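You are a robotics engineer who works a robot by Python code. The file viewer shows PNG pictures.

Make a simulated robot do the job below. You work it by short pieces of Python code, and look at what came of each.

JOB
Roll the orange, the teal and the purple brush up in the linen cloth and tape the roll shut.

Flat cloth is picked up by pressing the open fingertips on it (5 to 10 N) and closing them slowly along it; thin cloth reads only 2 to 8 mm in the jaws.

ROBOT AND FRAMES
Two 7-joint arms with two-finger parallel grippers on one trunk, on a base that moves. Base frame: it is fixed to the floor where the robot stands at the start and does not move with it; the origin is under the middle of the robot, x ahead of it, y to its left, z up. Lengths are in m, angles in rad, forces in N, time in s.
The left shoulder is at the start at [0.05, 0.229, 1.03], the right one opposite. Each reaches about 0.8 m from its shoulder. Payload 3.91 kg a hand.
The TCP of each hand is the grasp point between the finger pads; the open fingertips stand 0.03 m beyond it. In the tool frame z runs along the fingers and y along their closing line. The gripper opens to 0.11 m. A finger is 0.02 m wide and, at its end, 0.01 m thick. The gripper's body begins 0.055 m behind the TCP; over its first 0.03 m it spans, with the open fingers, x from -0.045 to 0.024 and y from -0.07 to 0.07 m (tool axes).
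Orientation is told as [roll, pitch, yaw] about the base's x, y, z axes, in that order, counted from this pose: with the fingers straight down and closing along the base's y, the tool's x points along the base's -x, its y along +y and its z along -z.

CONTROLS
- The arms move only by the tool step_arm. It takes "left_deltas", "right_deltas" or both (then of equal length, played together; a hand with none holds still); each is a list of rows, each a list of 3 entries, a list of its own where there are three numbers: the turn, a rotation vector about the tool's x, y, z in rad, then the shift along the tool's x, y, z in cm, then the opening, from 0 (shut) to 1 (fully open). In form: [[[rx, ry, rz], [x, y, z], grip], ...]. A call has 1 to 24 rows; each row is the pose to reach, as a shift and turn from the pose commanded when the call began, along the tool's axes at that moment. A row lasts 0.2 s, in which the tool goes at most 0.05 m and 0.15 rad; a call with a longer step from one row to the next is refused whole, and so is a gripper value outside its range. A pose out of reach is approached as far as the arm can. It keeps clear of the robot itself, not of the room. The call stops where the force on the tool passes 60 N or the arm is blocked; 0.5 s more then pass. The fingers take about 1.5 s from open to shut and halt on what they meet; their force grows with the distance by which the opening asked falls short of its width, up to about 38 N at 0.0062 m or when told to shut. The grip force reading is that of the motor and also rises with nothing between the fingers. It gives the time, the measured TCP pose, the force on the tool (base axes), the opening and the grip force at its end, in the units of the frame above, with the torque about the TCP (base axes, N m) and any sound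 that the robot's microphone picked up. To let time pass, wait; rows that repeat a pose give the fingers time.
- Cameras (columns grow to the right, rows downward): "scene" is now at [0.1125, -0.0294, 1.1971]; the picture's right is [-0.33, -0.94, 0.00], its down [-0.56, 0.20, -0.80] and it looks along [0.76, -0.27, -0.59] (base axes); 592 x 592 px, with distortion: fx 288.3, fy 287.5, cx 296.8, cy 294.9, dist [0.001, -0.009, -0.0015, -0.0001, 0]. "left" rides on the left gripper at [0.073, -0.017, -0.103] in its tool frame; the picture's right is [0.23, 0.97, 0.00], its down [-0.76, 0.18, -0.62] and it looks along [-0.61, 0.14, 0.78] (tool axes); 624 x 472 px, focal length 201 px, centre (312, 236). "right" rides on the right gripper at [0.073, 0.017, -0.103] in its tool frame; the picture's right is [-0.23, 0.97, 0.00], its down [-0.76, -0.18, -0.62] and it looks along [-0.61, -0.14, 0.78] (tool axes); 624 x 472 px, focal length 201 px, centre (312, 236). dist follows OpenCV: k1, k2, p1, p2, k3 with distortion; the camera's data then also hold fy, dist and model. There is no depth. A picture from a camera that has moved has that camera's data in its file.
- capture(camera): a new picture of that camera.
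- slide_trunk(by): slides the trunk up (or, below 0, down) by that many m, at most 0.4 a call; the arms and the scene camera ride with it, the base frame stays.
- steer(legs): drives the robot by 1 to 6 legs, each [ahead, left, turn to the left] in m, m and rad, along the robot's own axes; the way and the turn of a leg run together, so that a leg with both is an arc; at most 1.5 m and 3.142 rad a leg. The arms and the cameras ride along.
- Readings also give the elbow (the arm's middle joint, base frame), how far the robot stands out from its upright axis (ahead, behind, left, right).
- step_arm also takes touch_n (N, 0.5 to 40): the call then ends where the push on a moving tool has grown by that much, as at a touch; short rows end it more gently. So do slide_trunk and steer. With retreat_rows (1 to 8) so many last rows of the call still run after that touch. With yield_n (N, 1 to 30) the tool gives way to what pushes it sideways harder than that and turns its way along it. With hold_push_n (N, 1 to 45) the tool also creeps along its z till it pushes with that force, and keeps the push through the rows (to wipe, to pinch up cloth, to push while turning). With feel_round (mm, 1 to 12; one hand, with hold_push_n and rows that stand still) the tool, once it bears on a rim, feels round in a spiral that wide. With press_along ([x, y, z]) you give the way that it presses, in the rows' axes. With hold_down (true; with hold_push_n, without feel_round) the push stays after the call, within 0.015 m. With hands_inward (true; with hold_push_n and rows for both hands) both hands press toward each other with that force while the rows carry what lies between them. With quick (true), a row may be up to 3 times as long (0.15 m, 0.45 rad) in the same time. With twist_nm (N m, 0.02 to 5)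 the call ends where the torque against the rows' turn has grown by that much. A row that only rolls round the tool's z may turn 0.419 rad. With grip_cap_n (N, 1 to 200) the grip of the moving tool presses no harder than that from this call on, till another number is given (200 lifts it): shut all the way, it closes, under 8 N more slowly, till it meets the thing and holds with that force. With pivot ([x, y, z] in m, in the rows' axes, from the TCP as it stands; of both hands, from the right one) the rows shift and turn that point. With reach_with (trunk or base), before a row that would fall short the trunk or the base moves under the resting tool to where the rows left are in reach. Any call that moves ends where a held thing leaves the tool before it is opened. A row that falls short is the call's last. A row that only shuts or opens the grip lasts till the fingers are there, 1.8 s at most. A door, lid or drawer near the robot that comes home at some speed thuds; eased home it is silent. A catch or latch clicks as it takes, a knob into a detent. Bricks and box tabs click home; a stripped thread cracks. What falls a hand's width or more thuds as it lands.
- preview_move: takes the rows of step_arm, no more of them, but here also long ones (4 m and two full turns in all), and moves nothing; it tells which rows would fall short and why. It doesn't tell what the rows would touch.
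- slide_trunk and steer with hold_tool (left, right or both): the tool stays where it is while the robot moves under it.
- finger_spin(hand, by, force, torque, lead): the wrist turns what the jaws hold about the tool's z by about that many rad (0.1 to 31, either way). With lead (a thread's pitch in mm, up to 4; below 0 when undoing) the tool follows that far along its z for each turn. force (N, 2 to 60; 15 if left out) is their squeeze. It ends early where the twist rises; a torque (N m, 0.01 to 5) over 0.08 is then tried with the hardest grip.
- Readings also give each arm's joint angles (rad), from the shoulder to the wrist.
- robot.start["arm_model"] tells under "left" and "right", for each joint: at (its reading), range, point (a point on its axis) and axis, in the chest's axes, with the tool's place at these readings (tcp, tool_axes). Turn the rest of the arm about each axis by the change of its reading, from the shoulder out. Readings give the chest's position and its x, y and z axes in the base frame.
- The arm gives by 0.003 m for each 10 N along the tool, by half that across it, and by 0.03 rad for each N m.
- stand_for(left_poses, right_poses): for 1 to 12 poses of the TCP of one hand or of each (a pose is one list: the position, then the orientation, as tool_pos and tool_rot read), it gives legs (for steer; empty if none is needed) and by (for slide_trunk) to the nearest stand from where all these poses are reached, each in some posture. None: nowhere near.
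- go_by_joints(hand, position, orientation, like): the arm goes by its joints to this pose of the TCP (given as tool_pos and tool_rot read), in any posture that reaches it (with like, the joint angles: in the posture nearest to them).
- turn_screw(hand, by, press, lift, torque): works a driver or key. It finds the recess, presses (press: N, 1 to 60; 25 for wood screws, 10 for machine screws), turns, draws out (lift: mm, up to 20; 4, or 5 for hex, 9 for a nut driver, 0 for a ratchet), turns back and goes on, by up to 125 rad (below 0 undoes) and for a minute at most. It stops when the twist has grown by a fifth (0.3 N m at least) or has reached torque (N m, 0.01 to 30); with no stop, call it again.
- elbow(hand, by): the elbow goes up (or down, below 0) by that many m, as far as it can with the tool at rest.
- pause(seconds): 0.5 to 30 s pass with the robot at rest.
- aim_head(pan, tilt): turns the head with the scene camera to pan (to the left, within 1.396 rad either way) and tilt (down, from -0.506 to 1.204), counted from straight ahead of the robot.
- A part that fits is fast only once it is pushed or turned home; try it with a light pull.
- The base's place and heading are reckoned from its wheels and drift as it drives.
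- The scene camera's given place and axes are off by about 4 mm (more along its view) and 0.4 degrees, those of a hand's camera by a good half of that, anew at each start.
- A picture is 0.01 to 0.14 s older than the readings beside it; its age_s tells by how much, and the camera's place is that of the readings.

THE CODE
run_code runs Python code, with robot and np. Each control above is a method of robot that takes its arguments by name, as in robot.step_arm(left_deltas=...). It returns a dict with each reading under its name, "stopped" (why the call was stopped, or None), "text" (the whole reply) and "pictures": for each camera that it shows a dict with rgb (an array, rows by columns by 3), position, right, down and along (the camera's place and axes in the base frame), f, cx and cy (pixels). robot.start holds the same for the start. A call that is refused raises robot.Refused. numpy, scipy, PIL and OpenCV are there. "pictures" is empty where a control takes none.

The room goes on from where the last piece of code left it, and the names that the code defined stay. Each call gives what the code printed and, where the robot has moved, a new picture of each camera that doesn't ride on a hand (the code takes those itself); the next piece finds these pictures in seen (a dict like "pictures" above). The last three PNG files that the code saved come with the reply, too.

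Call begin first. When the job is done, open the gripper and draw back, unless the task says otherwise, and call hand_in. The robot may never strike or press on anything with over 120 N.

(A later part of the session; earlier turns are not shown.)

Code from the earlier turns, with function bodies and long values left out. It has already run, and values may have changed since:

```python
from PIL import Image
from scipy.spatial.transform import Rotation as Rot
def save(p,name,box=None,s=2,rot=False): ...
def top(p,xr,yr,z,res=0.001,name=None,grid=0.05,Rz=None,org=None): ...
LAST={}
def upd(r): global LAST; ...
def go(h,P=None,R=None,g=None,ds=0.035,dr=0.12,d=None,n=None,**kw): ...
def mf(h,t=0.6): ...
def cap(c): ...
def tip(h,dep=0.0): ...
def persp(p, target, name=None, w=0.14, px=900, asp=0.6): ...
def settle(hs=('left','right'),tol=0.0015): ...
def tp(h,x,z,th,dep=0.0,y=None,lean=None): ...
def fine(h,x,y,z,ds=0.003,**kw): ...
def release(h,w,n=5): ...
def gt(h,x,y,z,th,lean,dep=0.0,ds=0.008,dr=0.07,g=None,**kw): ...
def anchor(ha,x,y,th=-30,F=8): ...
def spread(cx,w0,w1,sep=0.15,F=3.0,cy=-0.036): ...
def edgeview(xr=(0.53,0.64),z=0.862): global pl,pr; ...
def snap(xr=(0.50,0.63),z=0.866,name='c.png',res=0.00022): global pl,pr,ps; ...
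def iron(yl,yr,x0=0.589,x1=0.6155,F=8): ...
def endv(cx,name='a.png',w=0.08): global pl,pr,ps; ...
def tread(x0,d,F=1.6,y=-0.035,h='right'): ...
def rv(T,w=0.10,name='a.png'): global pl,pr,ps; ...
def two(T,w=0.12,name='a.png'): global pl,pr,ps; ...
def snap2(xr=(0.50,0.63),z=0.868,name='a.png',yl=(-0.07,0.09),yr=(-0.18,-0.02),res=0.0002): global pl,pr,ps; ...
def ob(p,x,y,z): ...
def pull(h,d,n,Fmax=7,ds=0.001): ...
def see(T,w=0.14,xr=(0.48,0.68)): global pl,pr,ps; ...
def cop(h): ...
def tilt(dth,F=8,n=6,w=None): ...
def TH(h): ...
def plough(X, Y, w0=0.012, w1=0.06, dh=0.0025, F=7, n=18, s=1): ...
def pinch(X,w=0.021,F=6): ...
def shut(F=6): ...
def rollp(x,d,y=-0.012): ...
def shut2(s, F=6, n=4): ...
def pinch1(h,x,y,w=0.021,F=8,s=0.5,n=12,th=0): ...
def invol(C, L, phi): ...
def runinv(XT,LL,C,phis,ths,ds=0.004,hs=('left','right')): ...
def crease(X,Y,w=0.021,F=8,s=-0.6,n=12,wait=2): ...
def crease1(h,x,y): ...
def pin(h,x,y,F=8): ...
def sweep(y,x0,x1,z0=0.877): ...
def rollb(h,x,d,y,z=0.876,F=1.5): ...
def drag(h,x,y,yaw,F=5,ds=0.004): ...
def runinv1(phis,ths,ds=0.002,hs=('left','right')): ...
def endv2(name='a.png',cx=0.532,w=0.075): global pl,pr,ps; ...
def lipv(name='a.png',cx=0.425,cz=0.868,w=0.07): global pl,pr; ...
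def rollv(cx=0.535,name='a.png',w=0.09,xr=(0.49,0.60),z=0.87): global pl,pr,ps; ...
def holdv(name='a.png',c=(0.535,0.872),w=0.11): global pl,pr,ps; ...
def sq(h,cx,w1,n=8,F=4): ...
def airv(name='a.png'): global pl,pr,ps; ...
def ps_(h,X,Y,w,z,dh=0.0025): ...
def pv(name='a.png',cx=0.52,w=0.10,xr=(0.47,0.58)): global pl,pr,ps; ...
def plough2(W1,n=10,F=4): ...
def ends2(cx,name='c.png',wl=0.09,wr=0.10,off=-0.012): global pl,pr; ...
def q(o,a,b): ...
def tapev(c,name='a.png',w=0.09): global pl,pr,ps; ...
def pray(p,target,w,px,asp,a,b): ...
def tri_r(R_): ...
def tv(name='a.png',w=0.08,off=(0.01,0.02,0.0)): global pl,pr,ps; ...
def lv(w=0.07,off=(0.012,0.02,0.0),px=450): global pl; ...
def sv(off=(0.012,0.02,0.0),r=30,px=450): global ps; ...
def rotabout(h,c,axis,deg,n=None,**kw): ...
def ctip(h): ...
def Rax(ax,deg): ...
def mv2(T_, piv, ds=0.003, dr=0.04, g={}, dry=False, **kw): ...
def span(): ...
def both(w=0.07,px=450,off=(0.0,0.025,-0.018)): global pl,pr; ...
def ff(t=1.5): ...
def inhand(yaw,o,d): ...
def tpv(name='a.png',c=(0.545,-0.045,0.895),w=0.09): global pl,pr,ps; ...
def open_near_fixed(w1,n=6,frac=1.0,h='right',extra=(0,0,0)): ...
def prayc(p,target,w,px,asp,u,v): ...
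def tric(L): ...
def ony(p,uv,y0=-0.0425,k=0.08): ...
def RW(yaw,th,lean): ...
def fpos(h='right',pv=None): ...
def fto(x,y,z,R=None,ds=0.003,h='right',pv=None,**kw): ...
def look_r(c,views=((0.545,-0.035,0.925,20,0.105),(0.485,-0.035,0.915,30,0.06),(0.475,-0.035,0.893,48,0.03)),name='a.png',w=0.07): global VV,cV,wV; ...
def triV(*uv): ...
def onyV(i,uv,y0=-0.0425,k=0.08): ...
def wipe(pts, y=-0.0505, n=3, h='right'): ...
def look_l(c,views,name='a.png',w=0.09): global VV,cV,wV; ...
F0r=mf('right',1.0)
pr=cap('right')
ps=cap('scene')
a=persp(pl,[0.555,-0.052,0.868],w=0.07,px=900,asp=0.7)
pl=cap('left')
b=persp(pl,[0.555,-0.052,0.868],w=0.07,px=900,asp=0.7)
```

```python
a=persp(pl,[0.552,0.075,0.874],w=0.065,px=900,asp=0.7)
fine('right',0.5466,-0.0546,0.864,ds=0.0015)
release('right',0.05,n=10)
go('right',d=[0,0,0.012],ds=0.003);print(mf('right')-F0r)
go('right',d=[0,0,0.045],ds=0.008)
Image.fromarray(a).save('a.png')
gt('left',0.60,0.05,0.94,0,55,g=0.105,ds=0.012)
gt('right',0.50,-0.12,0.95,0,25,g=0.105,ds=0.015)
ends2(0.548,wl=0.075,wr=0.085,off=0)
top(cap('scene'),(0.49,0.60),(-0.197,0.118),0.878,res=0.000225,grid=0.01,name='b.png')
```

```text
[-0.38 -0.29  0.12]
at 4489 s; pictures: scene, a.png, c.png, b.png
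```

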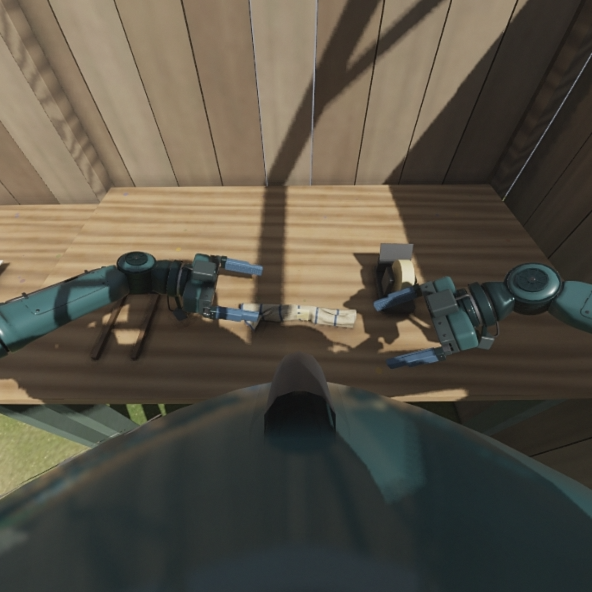

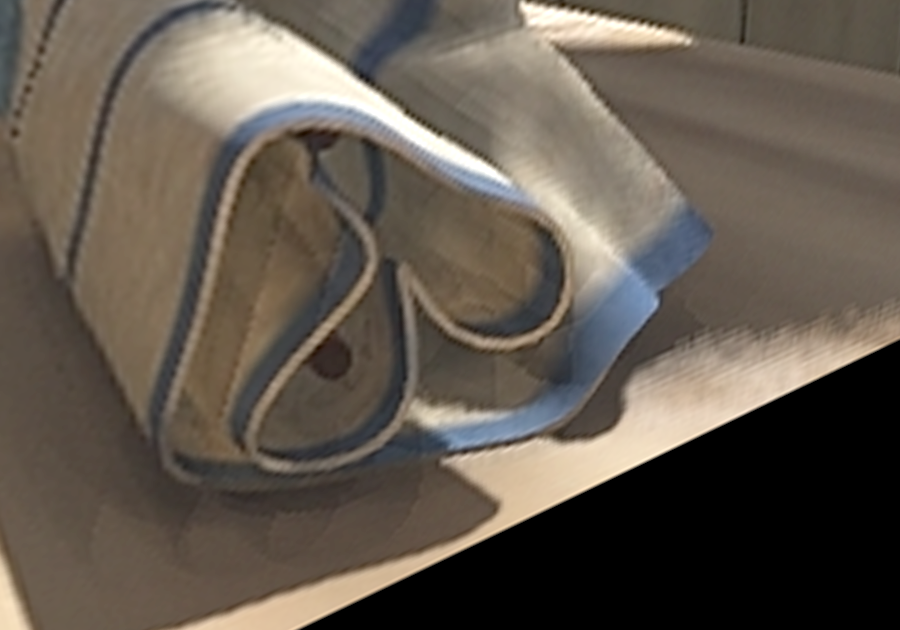

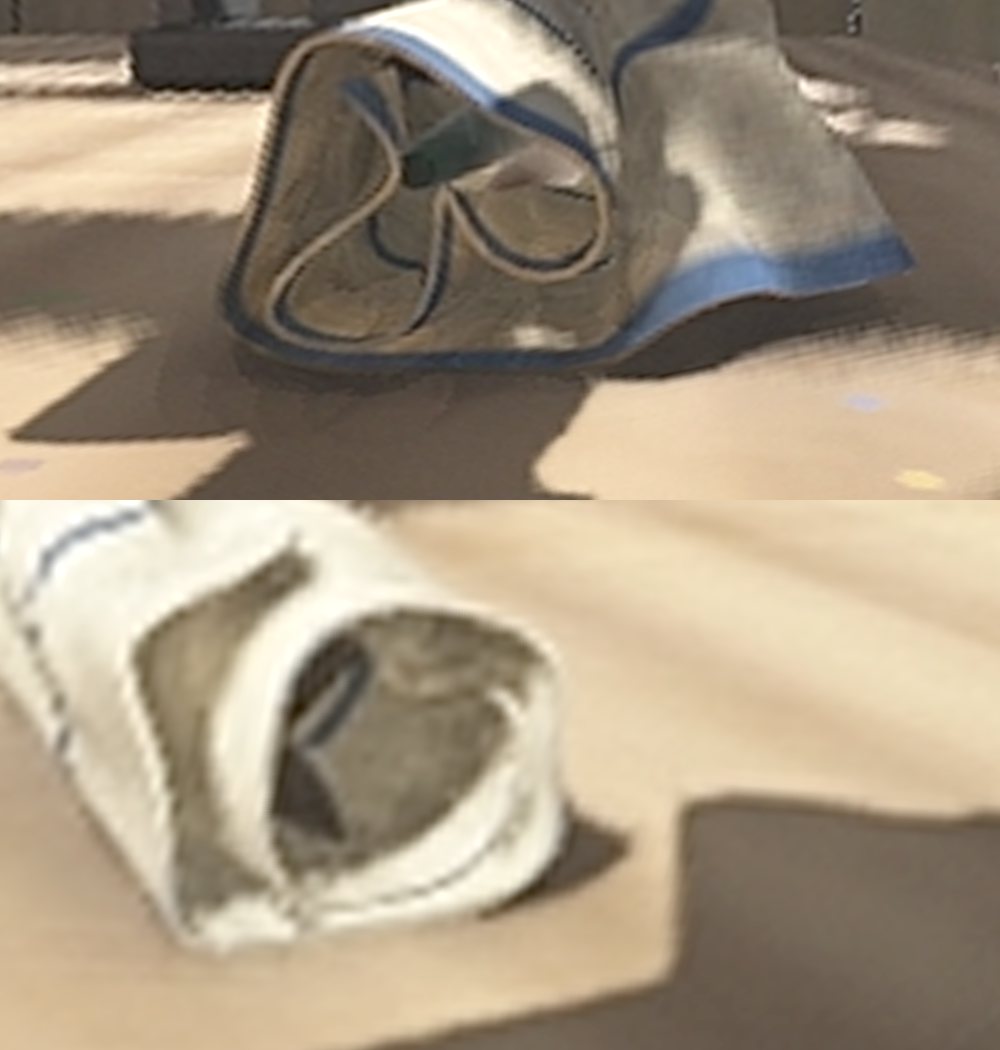

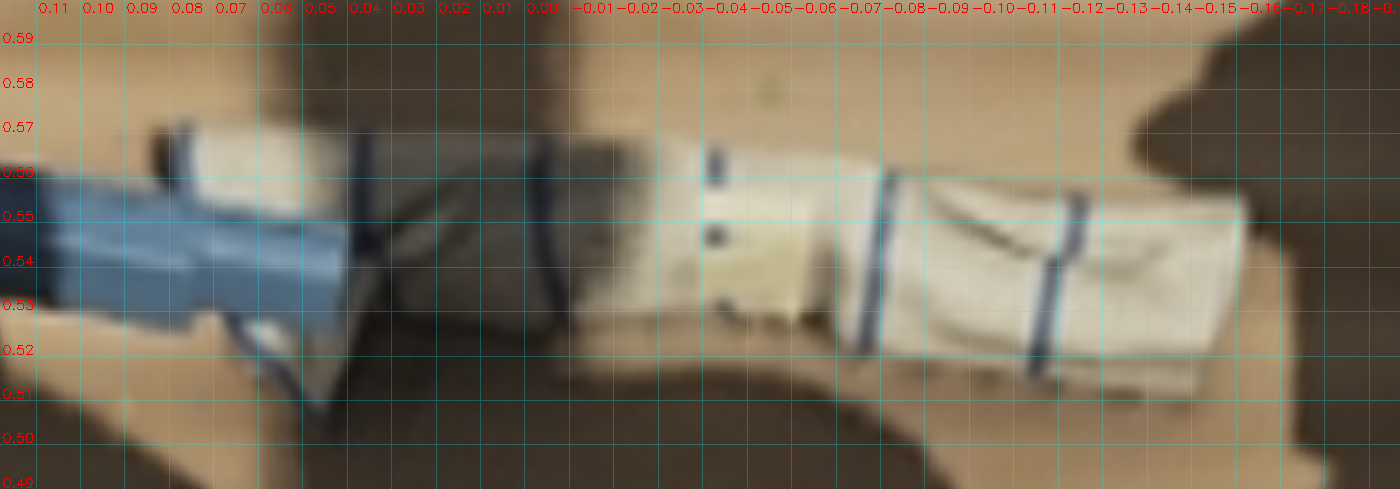

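```python
gt('right',0.46,-0.15,0.96,0,25,g=0.105,ds=0.015)
gt('left',0.55,0.04,0.935,0,45,g=0.105,ds=0.012)
look_l((0.542,0.045,0.877),((0.55,0.0,0.935,12,0.105),(0.47,0.01,0.935,35,0.05),(0.55,0.05,0.93,60,0.105)),w=0.12)
top(cap('scene'),(0.49,0.60),(-0.197,0.118),0.878,res=0.000225,grid=0.01,name='b.png')
```

```text
at 4503 s; pictures: scene, a.png, b.png
```

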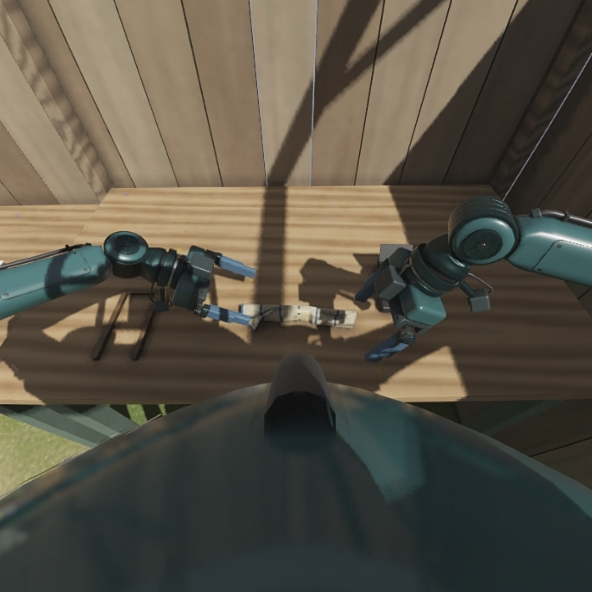

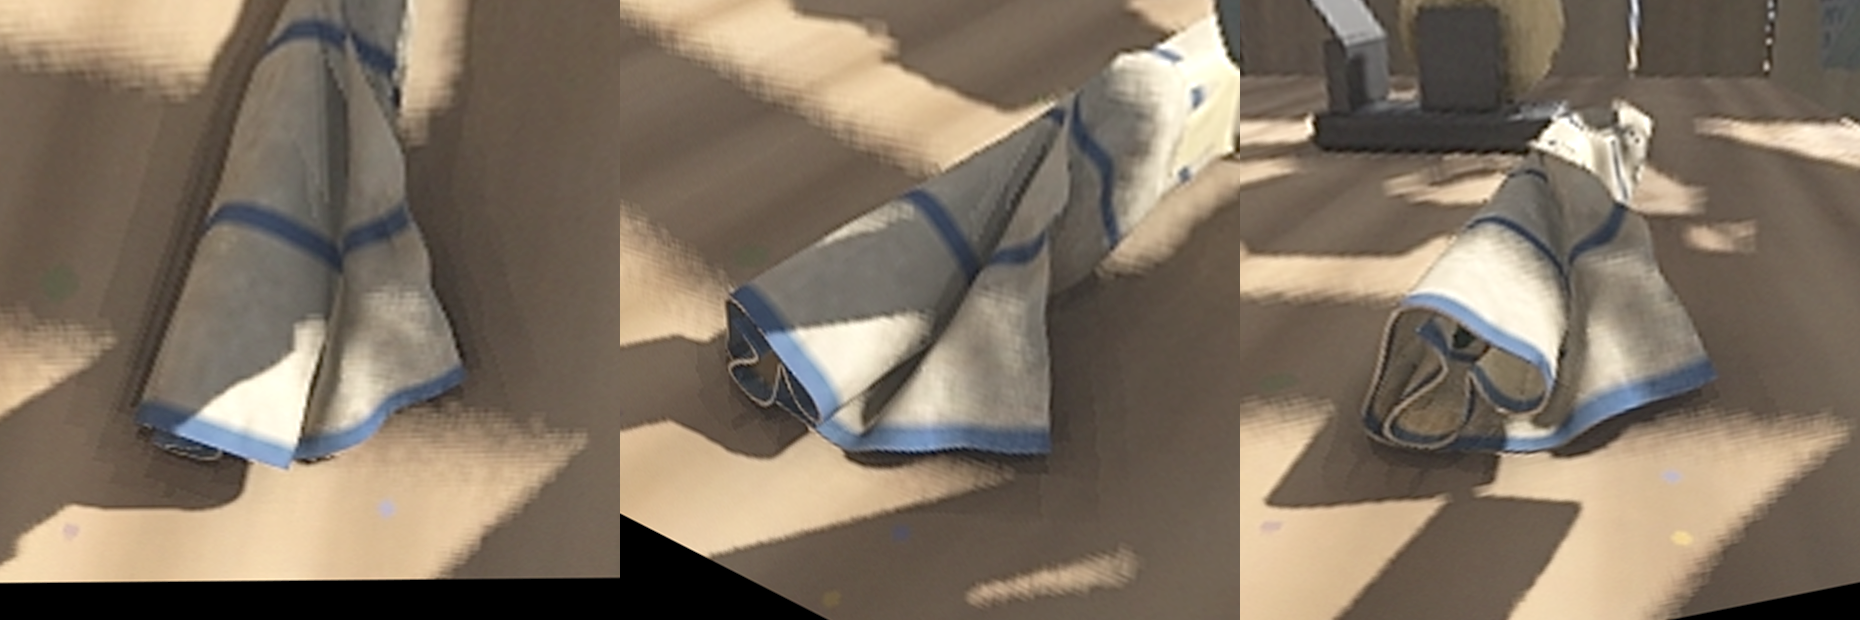

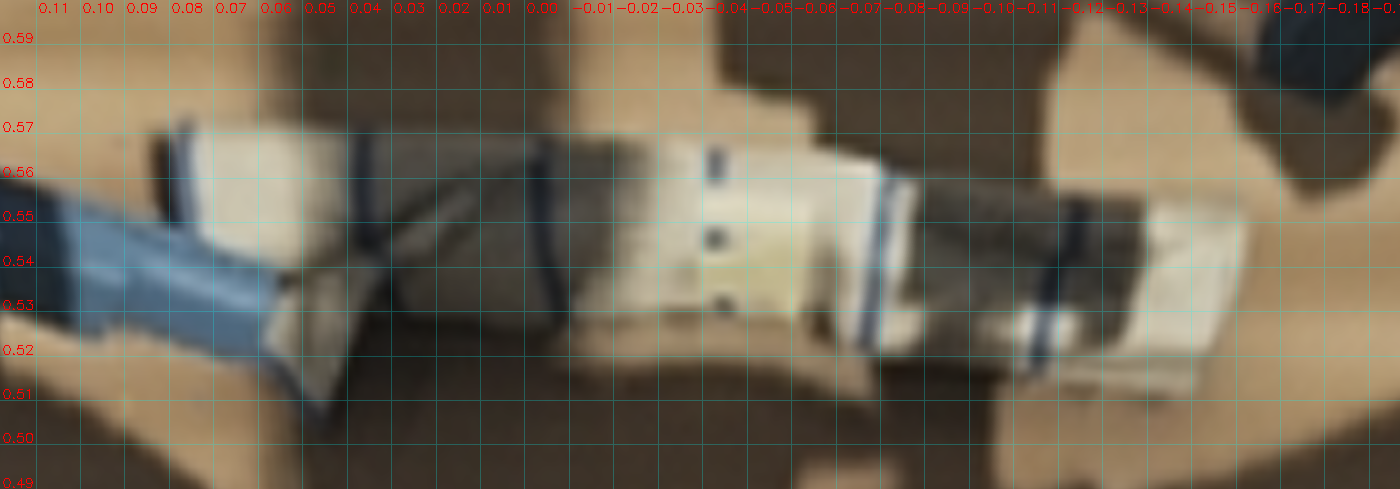

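```python
print('corner',triV((466,379),(1050,453),(1716,378)))
print('lip@stripe',triV((406,213),(1047,238),(1622,208)))
print('lip@stripe0',triV((348,40),(1077,98),None))
print('bodytop',triV((137,420),(730,297),(1405,305)))
print('bodynear',triV((290,467),(822,422),(1548,385)))
print('stripe top',triV((225,212),(915,197),(1490,222)))
print('stripe near',triV((340,265),(975,272),(1563,275)))
print('stripe0 near',triV((397,100),(1113,245),None))
```

```text
corner (array([0.5091, 0.0487, 0.865 ]), [0.0003, 0.0004, 0.0007])
lip@stripe (array([0.5281, 0.0282, 0.893 ]), [0.0002, 0.0005, 0.0005])
lip@stripe0 (array([5.441e-01, 5.000e-04, 9.029e-01]), [0.0011, 0.0011])
bodytop (array([0.5644, 0.0744, 0.8877]), [0.002, 0.001, 0.0015])
bodynear (array([0.5394, 0.0757, 0.8746]), [0.0007, 0.0014, 0.0012])
stripe top (array([0.5573, 0.0338, 0.8911]), [0.0032, 0.001, 0.0023])
stripe near (array([0.5391, 0.0359, 0.8816]), [0.0011, 0.0008, 0.001])
stripe0 near (array([ 0.535 , -0.0106,  0.864 ]), [0.0005, 0.0005])
at 4503 s; pictures: none, as the robot has not moved
```

```python
WL=0.08
def RL(yaw,th,lean): return Rot.from_euler('z',np.radians(yaw)).as_matrix()@tp('left',0.5,0.9,th,y=0,lean=lean)[1]
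Rl=RL(0,0,2);print(Rl.round(2))
sgn=1 if Rl[0,1]>0 else -1
pvN=np.array([0,-sgn*WL/2,0.03])   # near pad, tip edge
def lto(x,y,z,R=None,ds=0.003,**kw):
    r=fto(x,y,z,R,ds=ds,h='left',pv=pvN,**kw);return r
gt('left',0.55,0.03,0.95,0,20,g=WL,ds=0.015)
lto(0.518,0.012,0.92,Rl,ds=0.012,dr=0.08);settle()
lto(0.518,0.012,0.883,ds=0.006);settle();print(fpos('left',pvN),LAST['left_opening'])
gt('right',0.455,-0.06,0.915,0,40,g=0.02,ds=0.012);settle()
F0l=mf('left',1.0)
def lv(name='a.png',c=(0.54,0.04,0.88),w=0.11): tpv(name,c=c,w=w)
lv('a.png')
lto(0.536,0.016,0.883,ds=0.003);print(fpos('left',pvN),mf('left')-F0l)
lv('b.png')
```

```text
[[-0.    1.    0.  ]
 [ 1.    0.   -0.03]
 [-0.03 -0.   -1.  ]]
[0.5193 0.0092 0.8843] 0.0804
[0.5364 0.0147 0.8848] [ 0.47 -0.07  0.28]
at 4519 s; pictures: scene, a.png, b.png
```

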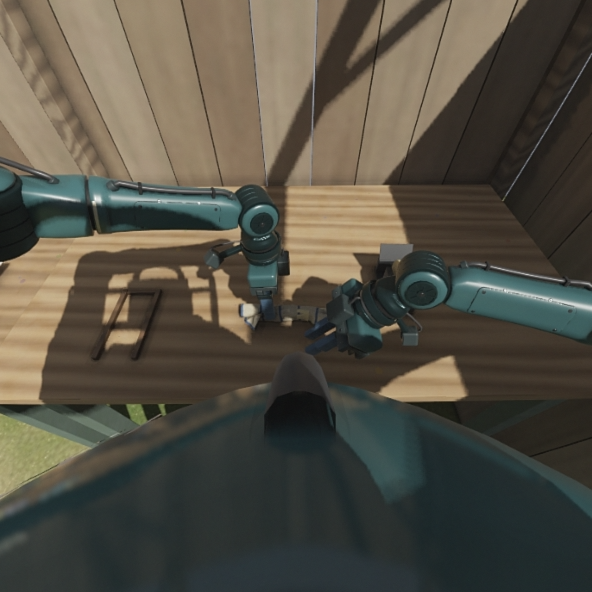

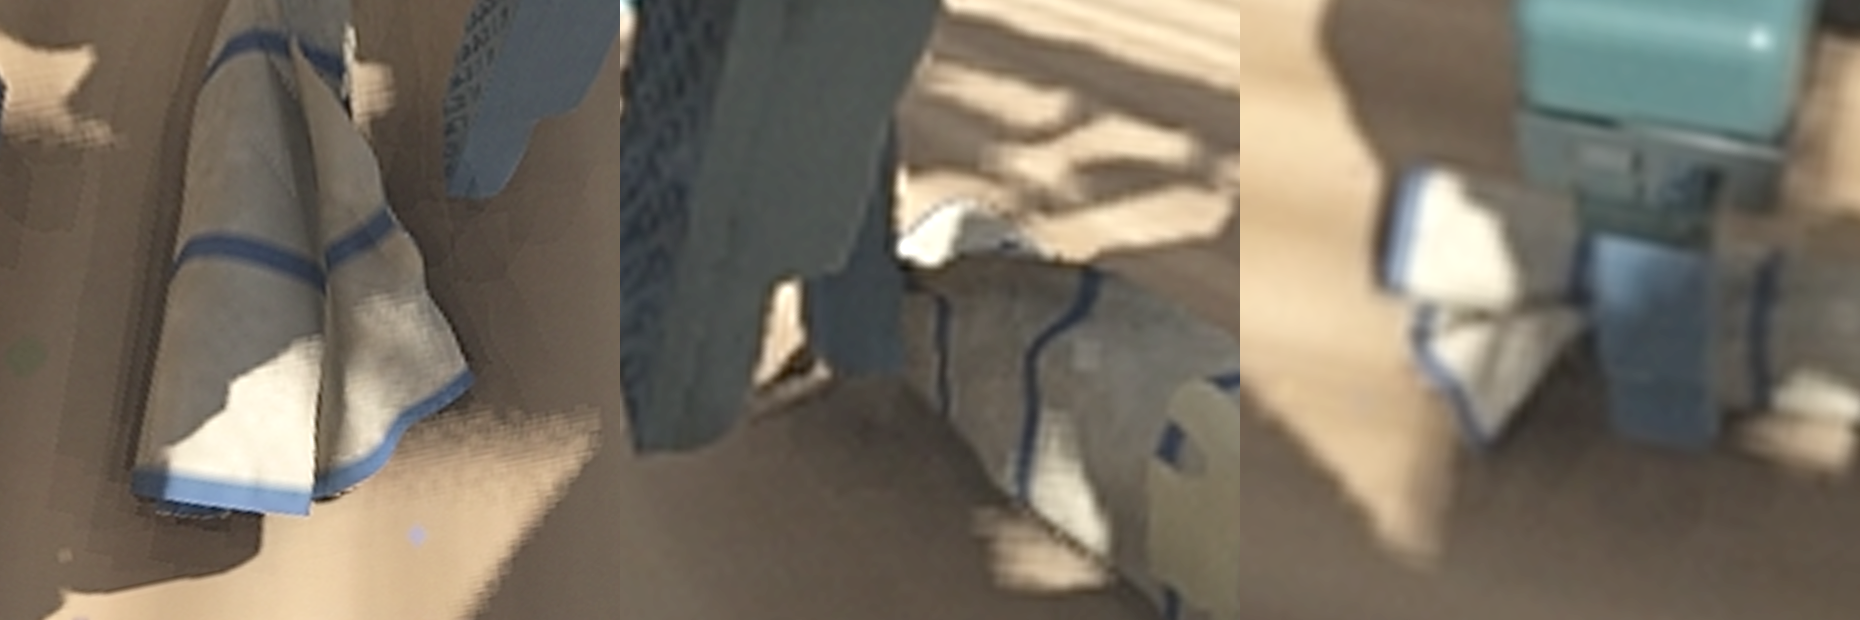

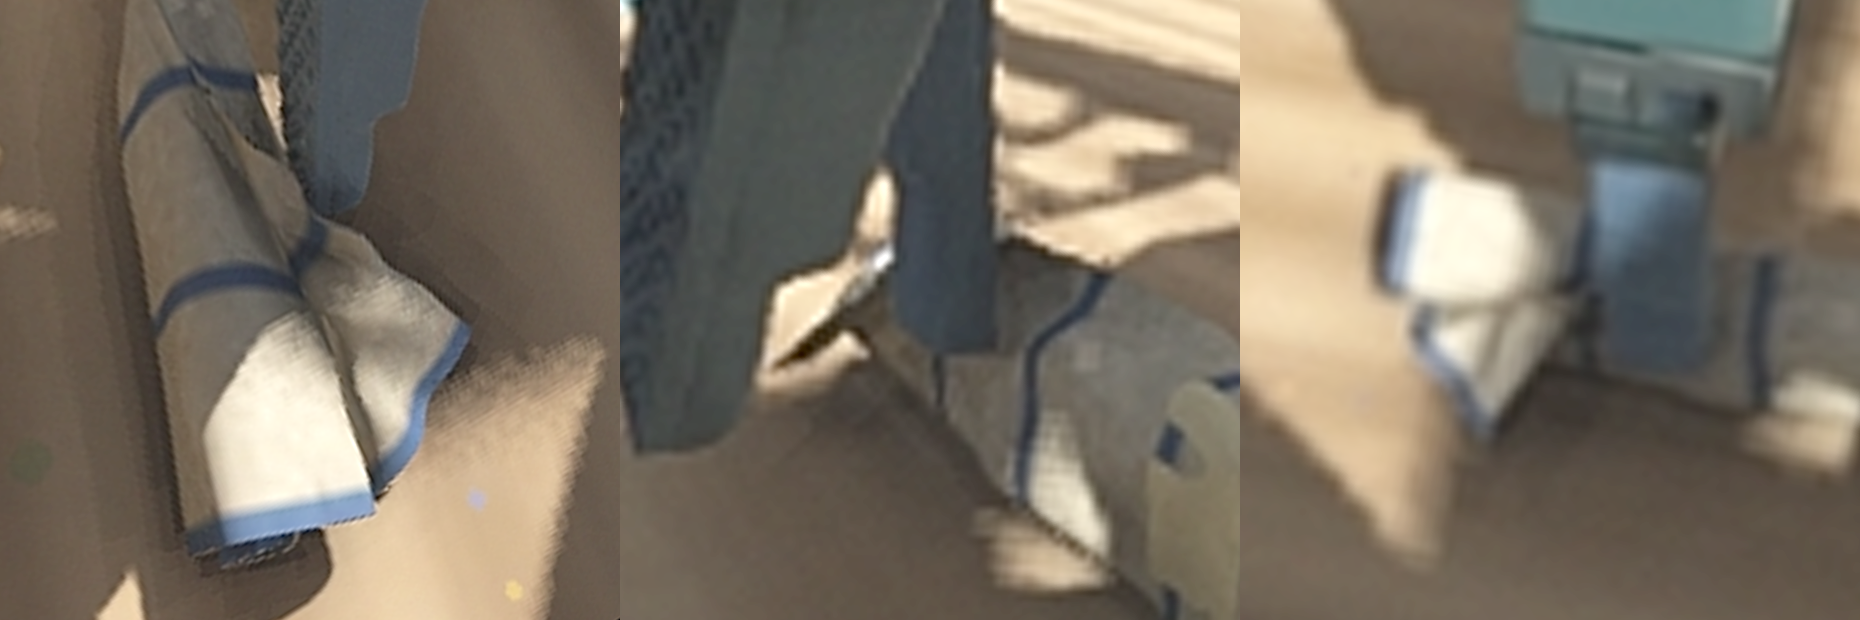

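```python
gt('right',0.44,-0.06,0.915,0,40,g=0.02,ds=0.012)
lto(0.540,0.028,0.883,ds=0.003);print(fpos('left',pvN),mf('left')-F0l)
lv('a.png',c=(0.54,0.045,0.88))
lto(0.540,0.040,0.883,ds=0.003);print(fpos('left',pvN),mf('left')-F0l)
lv('b.png',c=(0.54,0.045,0.88))
```

```text
[0.5406 0.0273 0.8837] [-0.27 -0.19  0.14]
[0.5405 0.0385 0.8838] [ 0.    0.29 -0.58]
at 4523 s; pictures: scene, a.png, b.png
```

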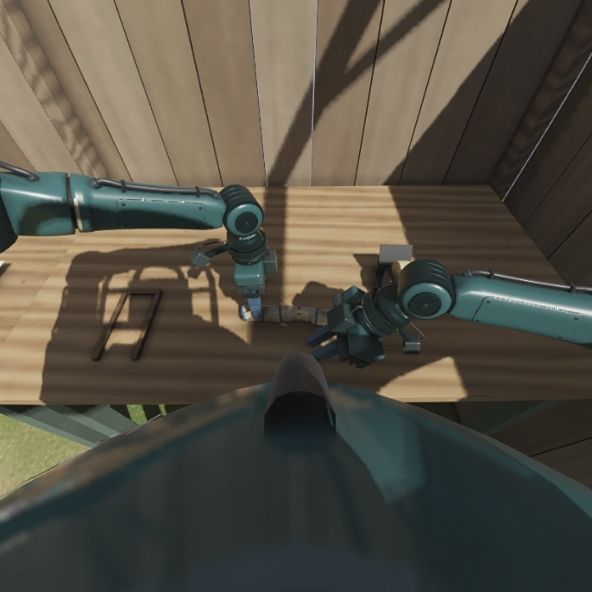

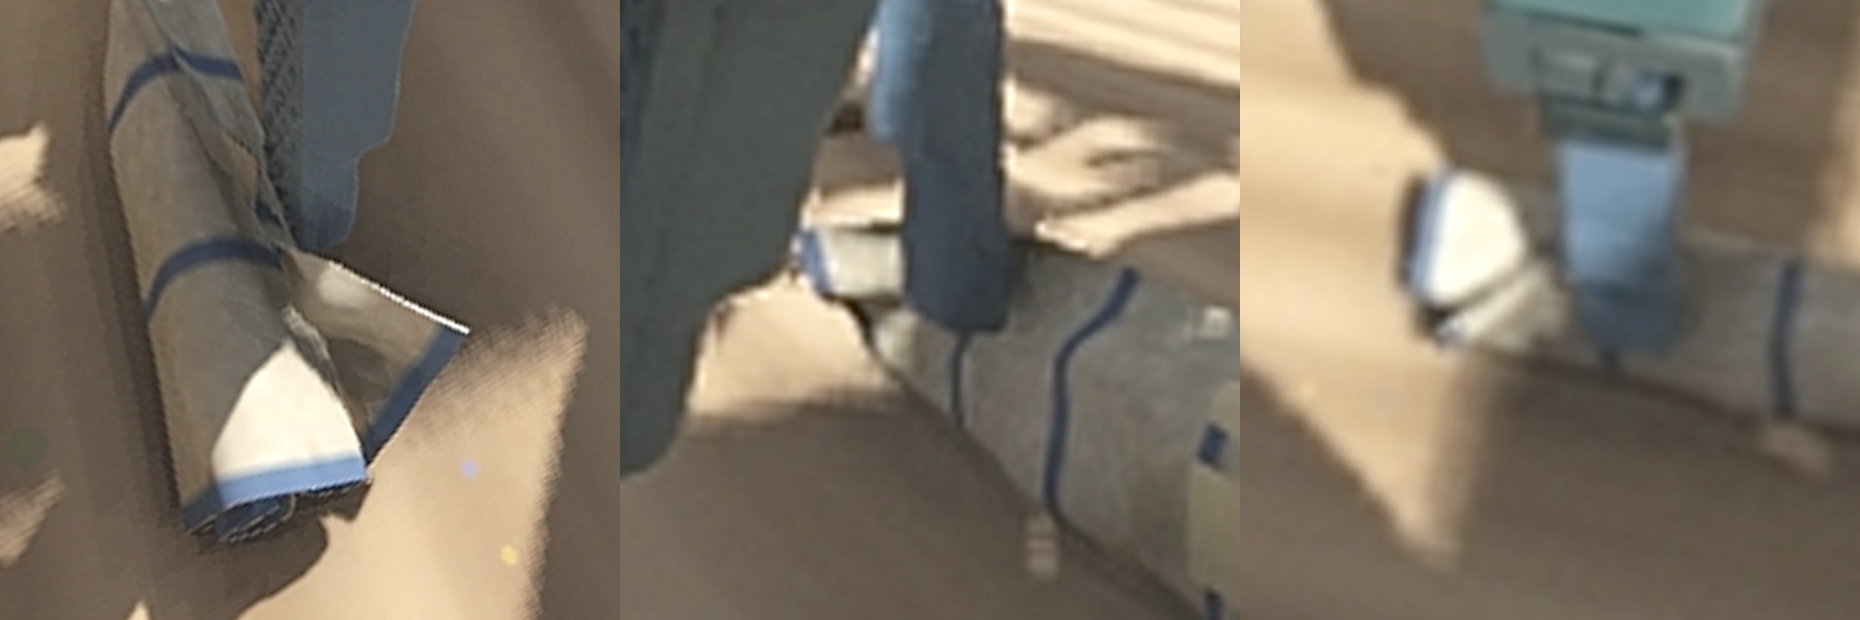

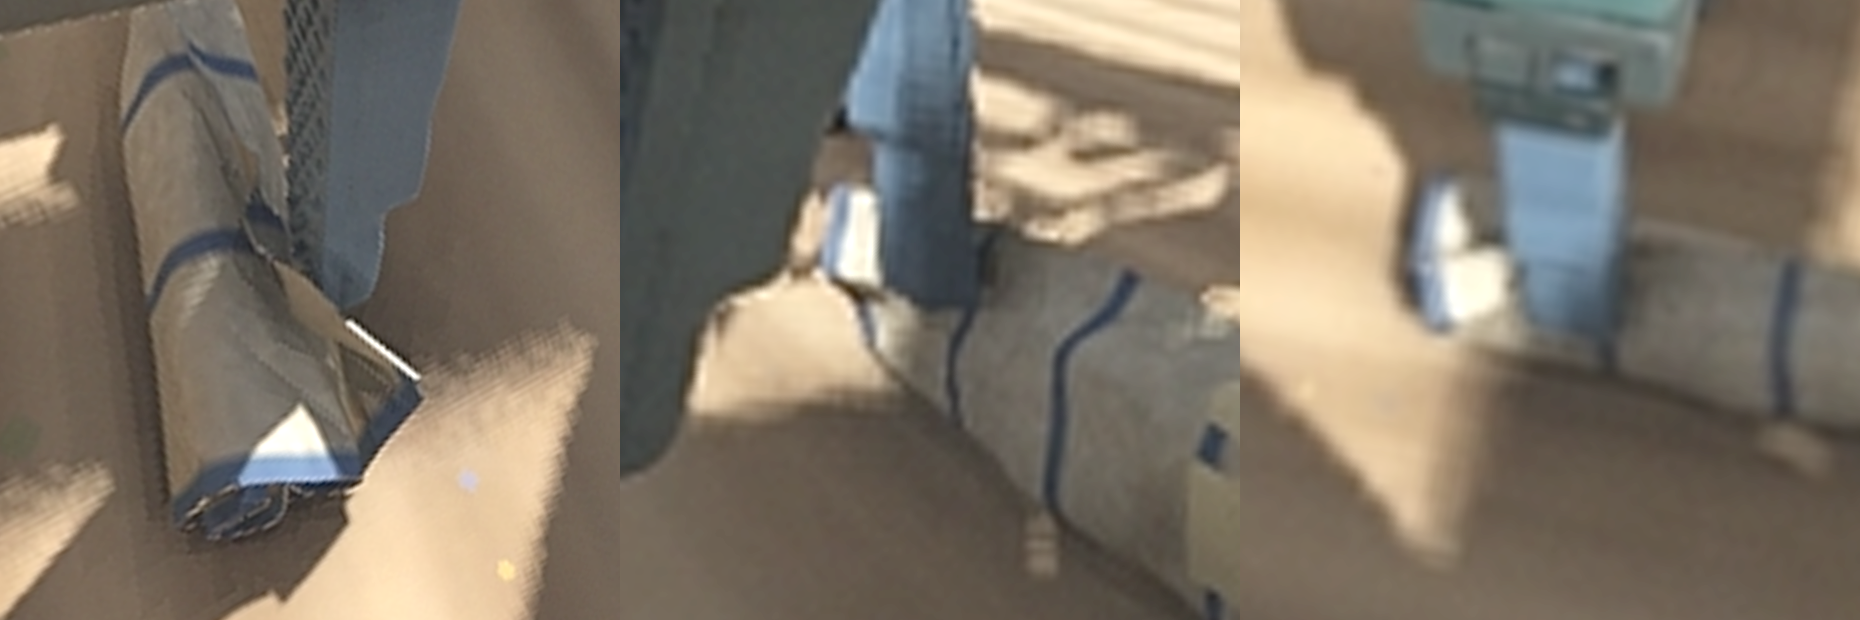

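```python
lto(0.541,0.054,0.883,ds=0.003)
lto(0.549,0.056,0.887,ds=0.003);print(fpos('left',pvN),mf('left')-F0l)
lv('a.png',c=(0.548,0.05,0.88))
lto(0.558,0.056,0.892,ds=0.003);print(fpos('left',pvN),mf('left')-F0l)
lv('b.png',c=(0.548,0.05,0.88))
```

```text
[0.5505 0.0549 0.8886] [-0.38 -0.2  -0.16]
[0.5585 0.0548 0.8918] [ 0.06  0.11 -0.25]
at 4528 s; pictures: scene, a.png, b.png
```

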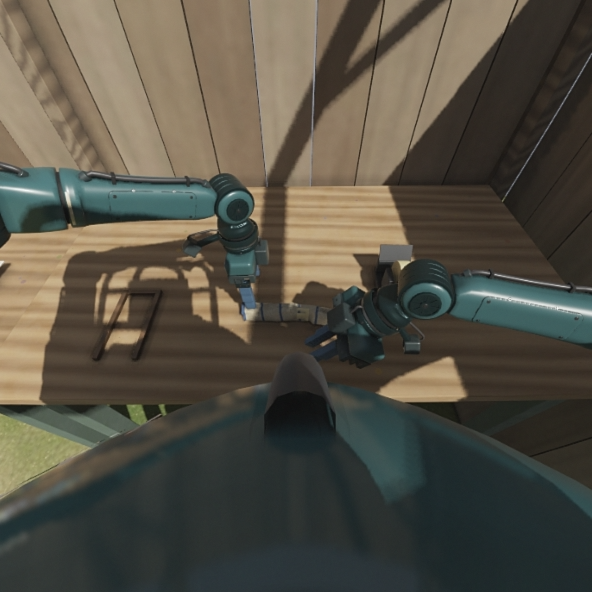

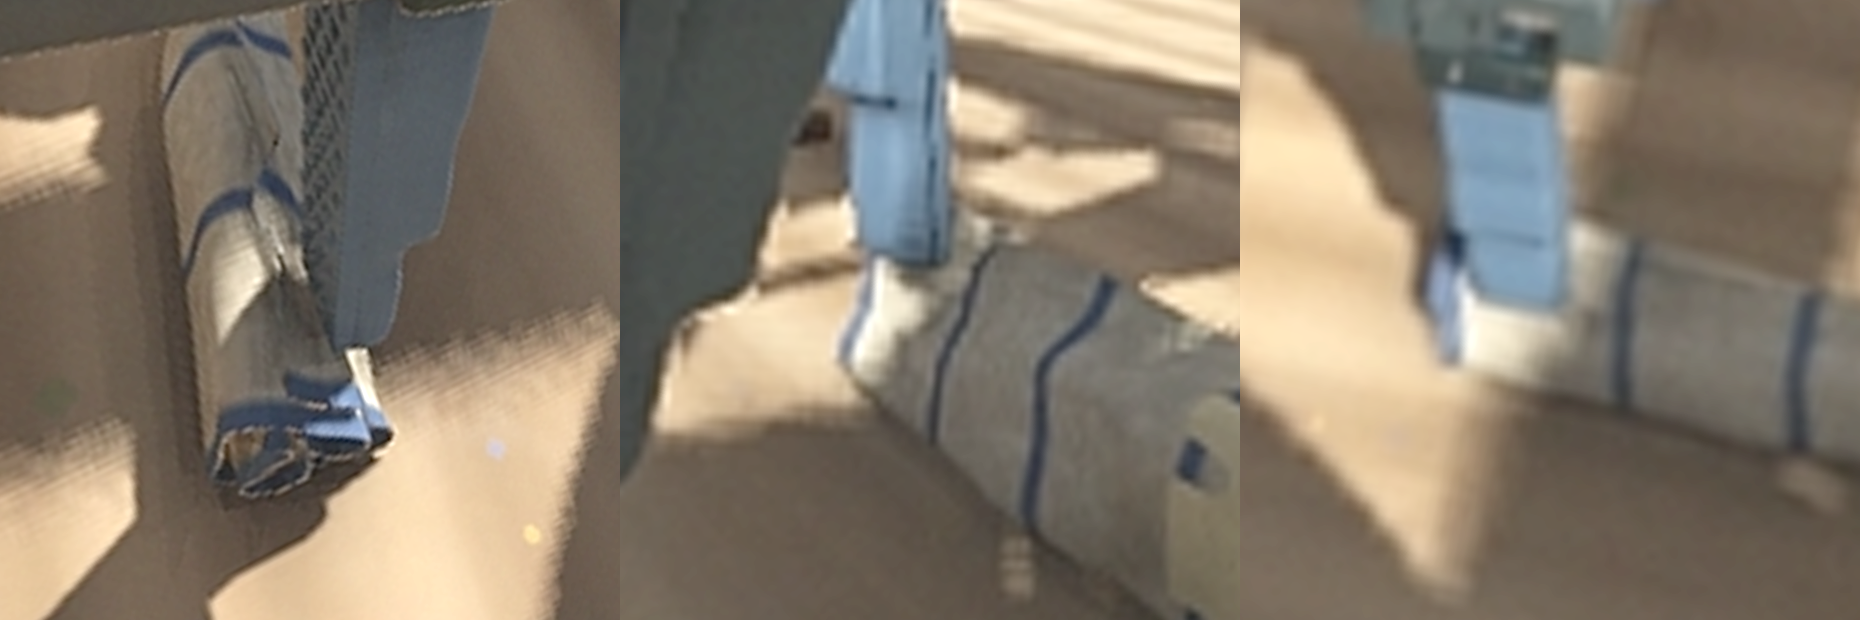

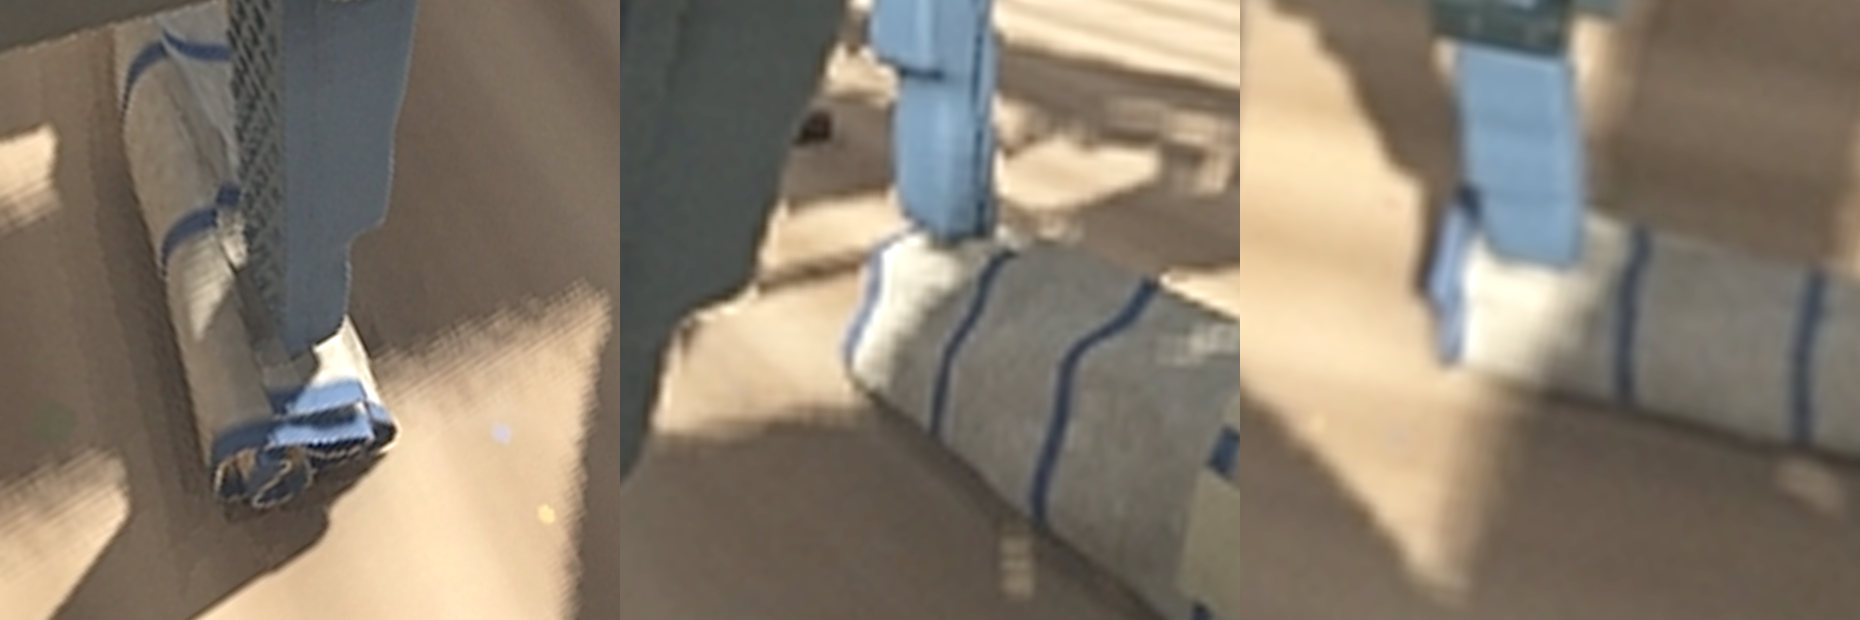

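```python
lto(0.561,0.056,0.90,ds=0.003)
lto(0.555,0.056,0.935,ds=0.008)
gt('right',0.46,-0.14,0.95,0,35,g=0.105,ds=0.015)
upd(robot.pause(seconds=3))
ends2(0.55,wl=0.075,wr=0.085,off=0)
top(cap('scene'),(0.49,0.60),(-0.197,0.118),0.882,res=0.000225,grid=0.01,name='b.png')
```

```text
at 4542 s; pictures: scene, c.png, b.png
```

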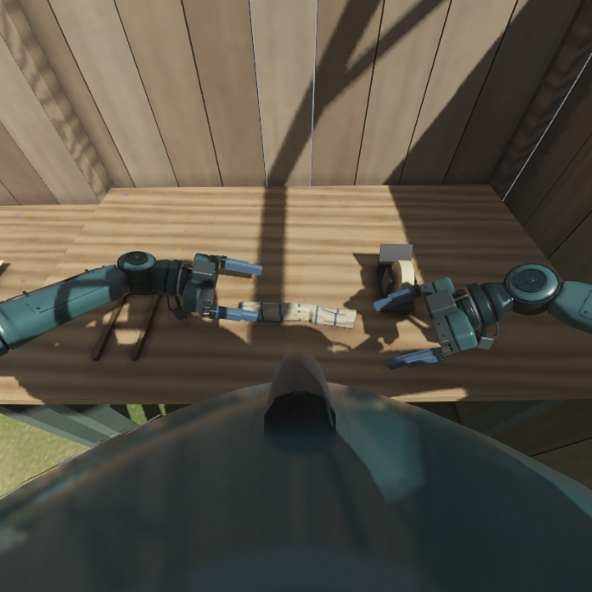

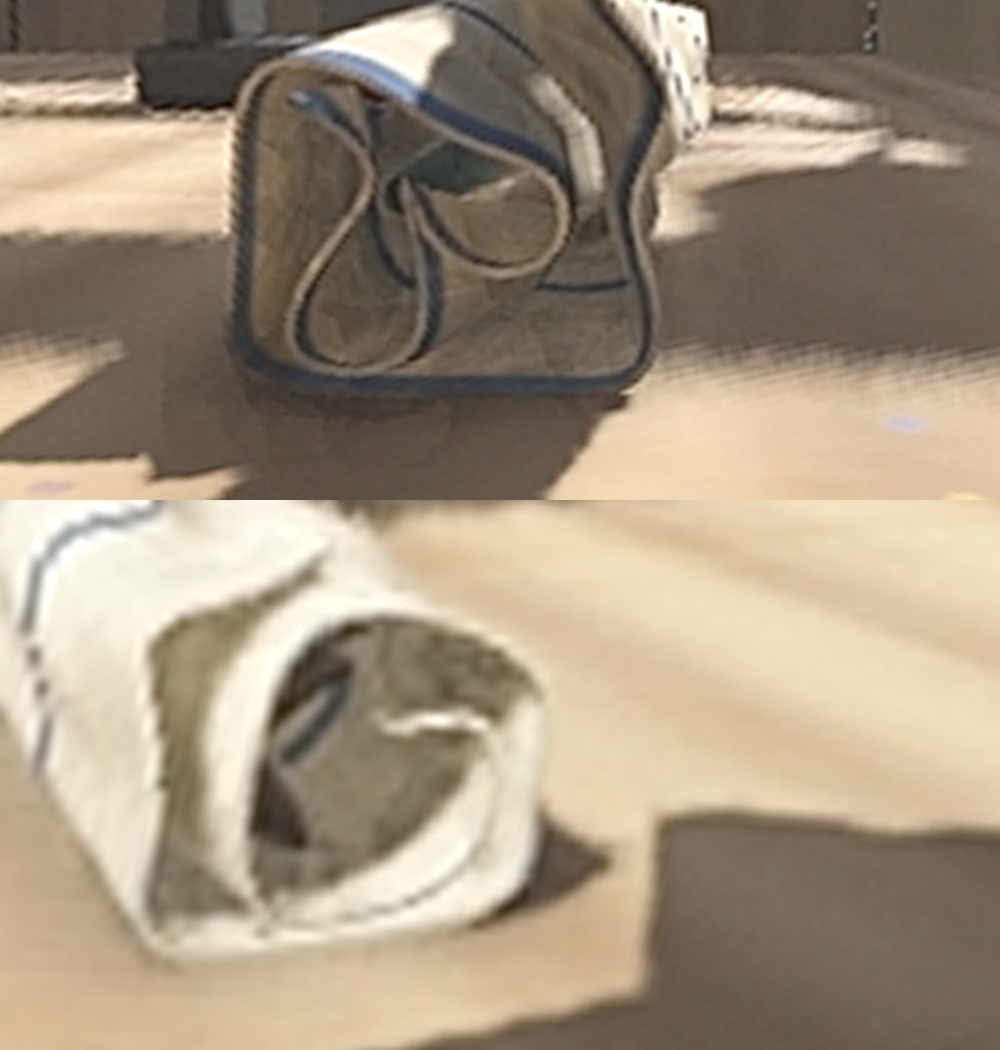

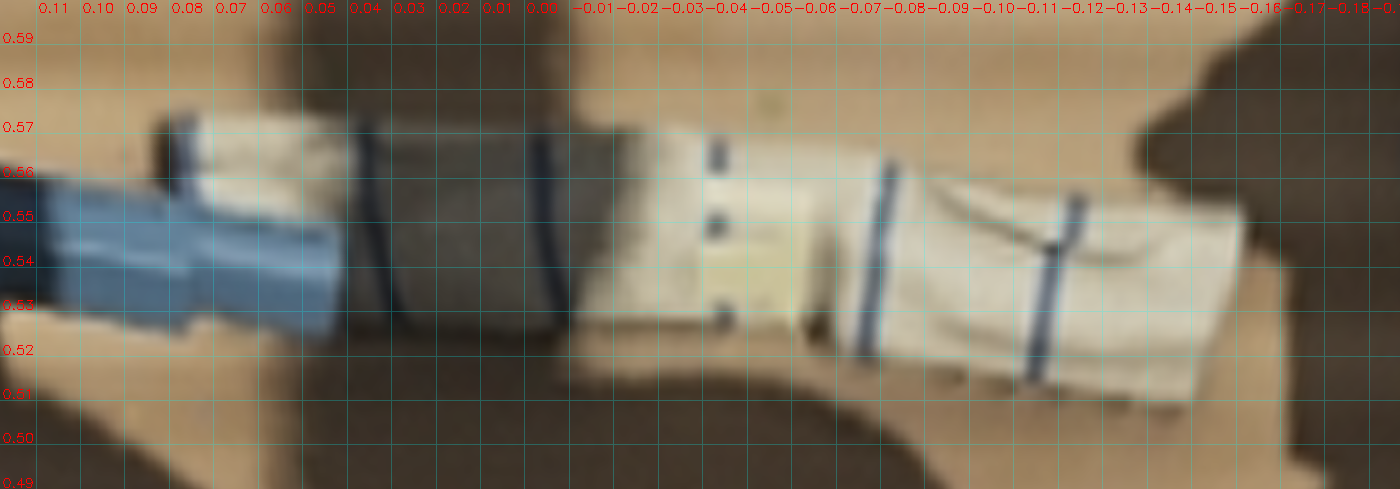

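```python
gt('left',0.555,0.08,0.95,0,45,g=0.105,ds=0.015)
gt('left',0.555,0.12,0.96,0,20,g=0.105,ds=0.015)
gt('right',0.46,-0.10,0.95,0,35,g=0.04,ds=0.015)
look_r((0.548,-0.052,0.877),views=((0.46,-0.02,0.905,35,0.03),(0.55,-0.03,0.935,15,0.105),(0.635,-0.02,0.915,30,0.03)),w=0.075)
top(cap('scene'),(0.49,0.60),(-0.197,0.118),0.882,res=0.000225,grid=0.01,name='b.png')
```

```text
at 4561 s; pictures: scene, a.png, b.png
```

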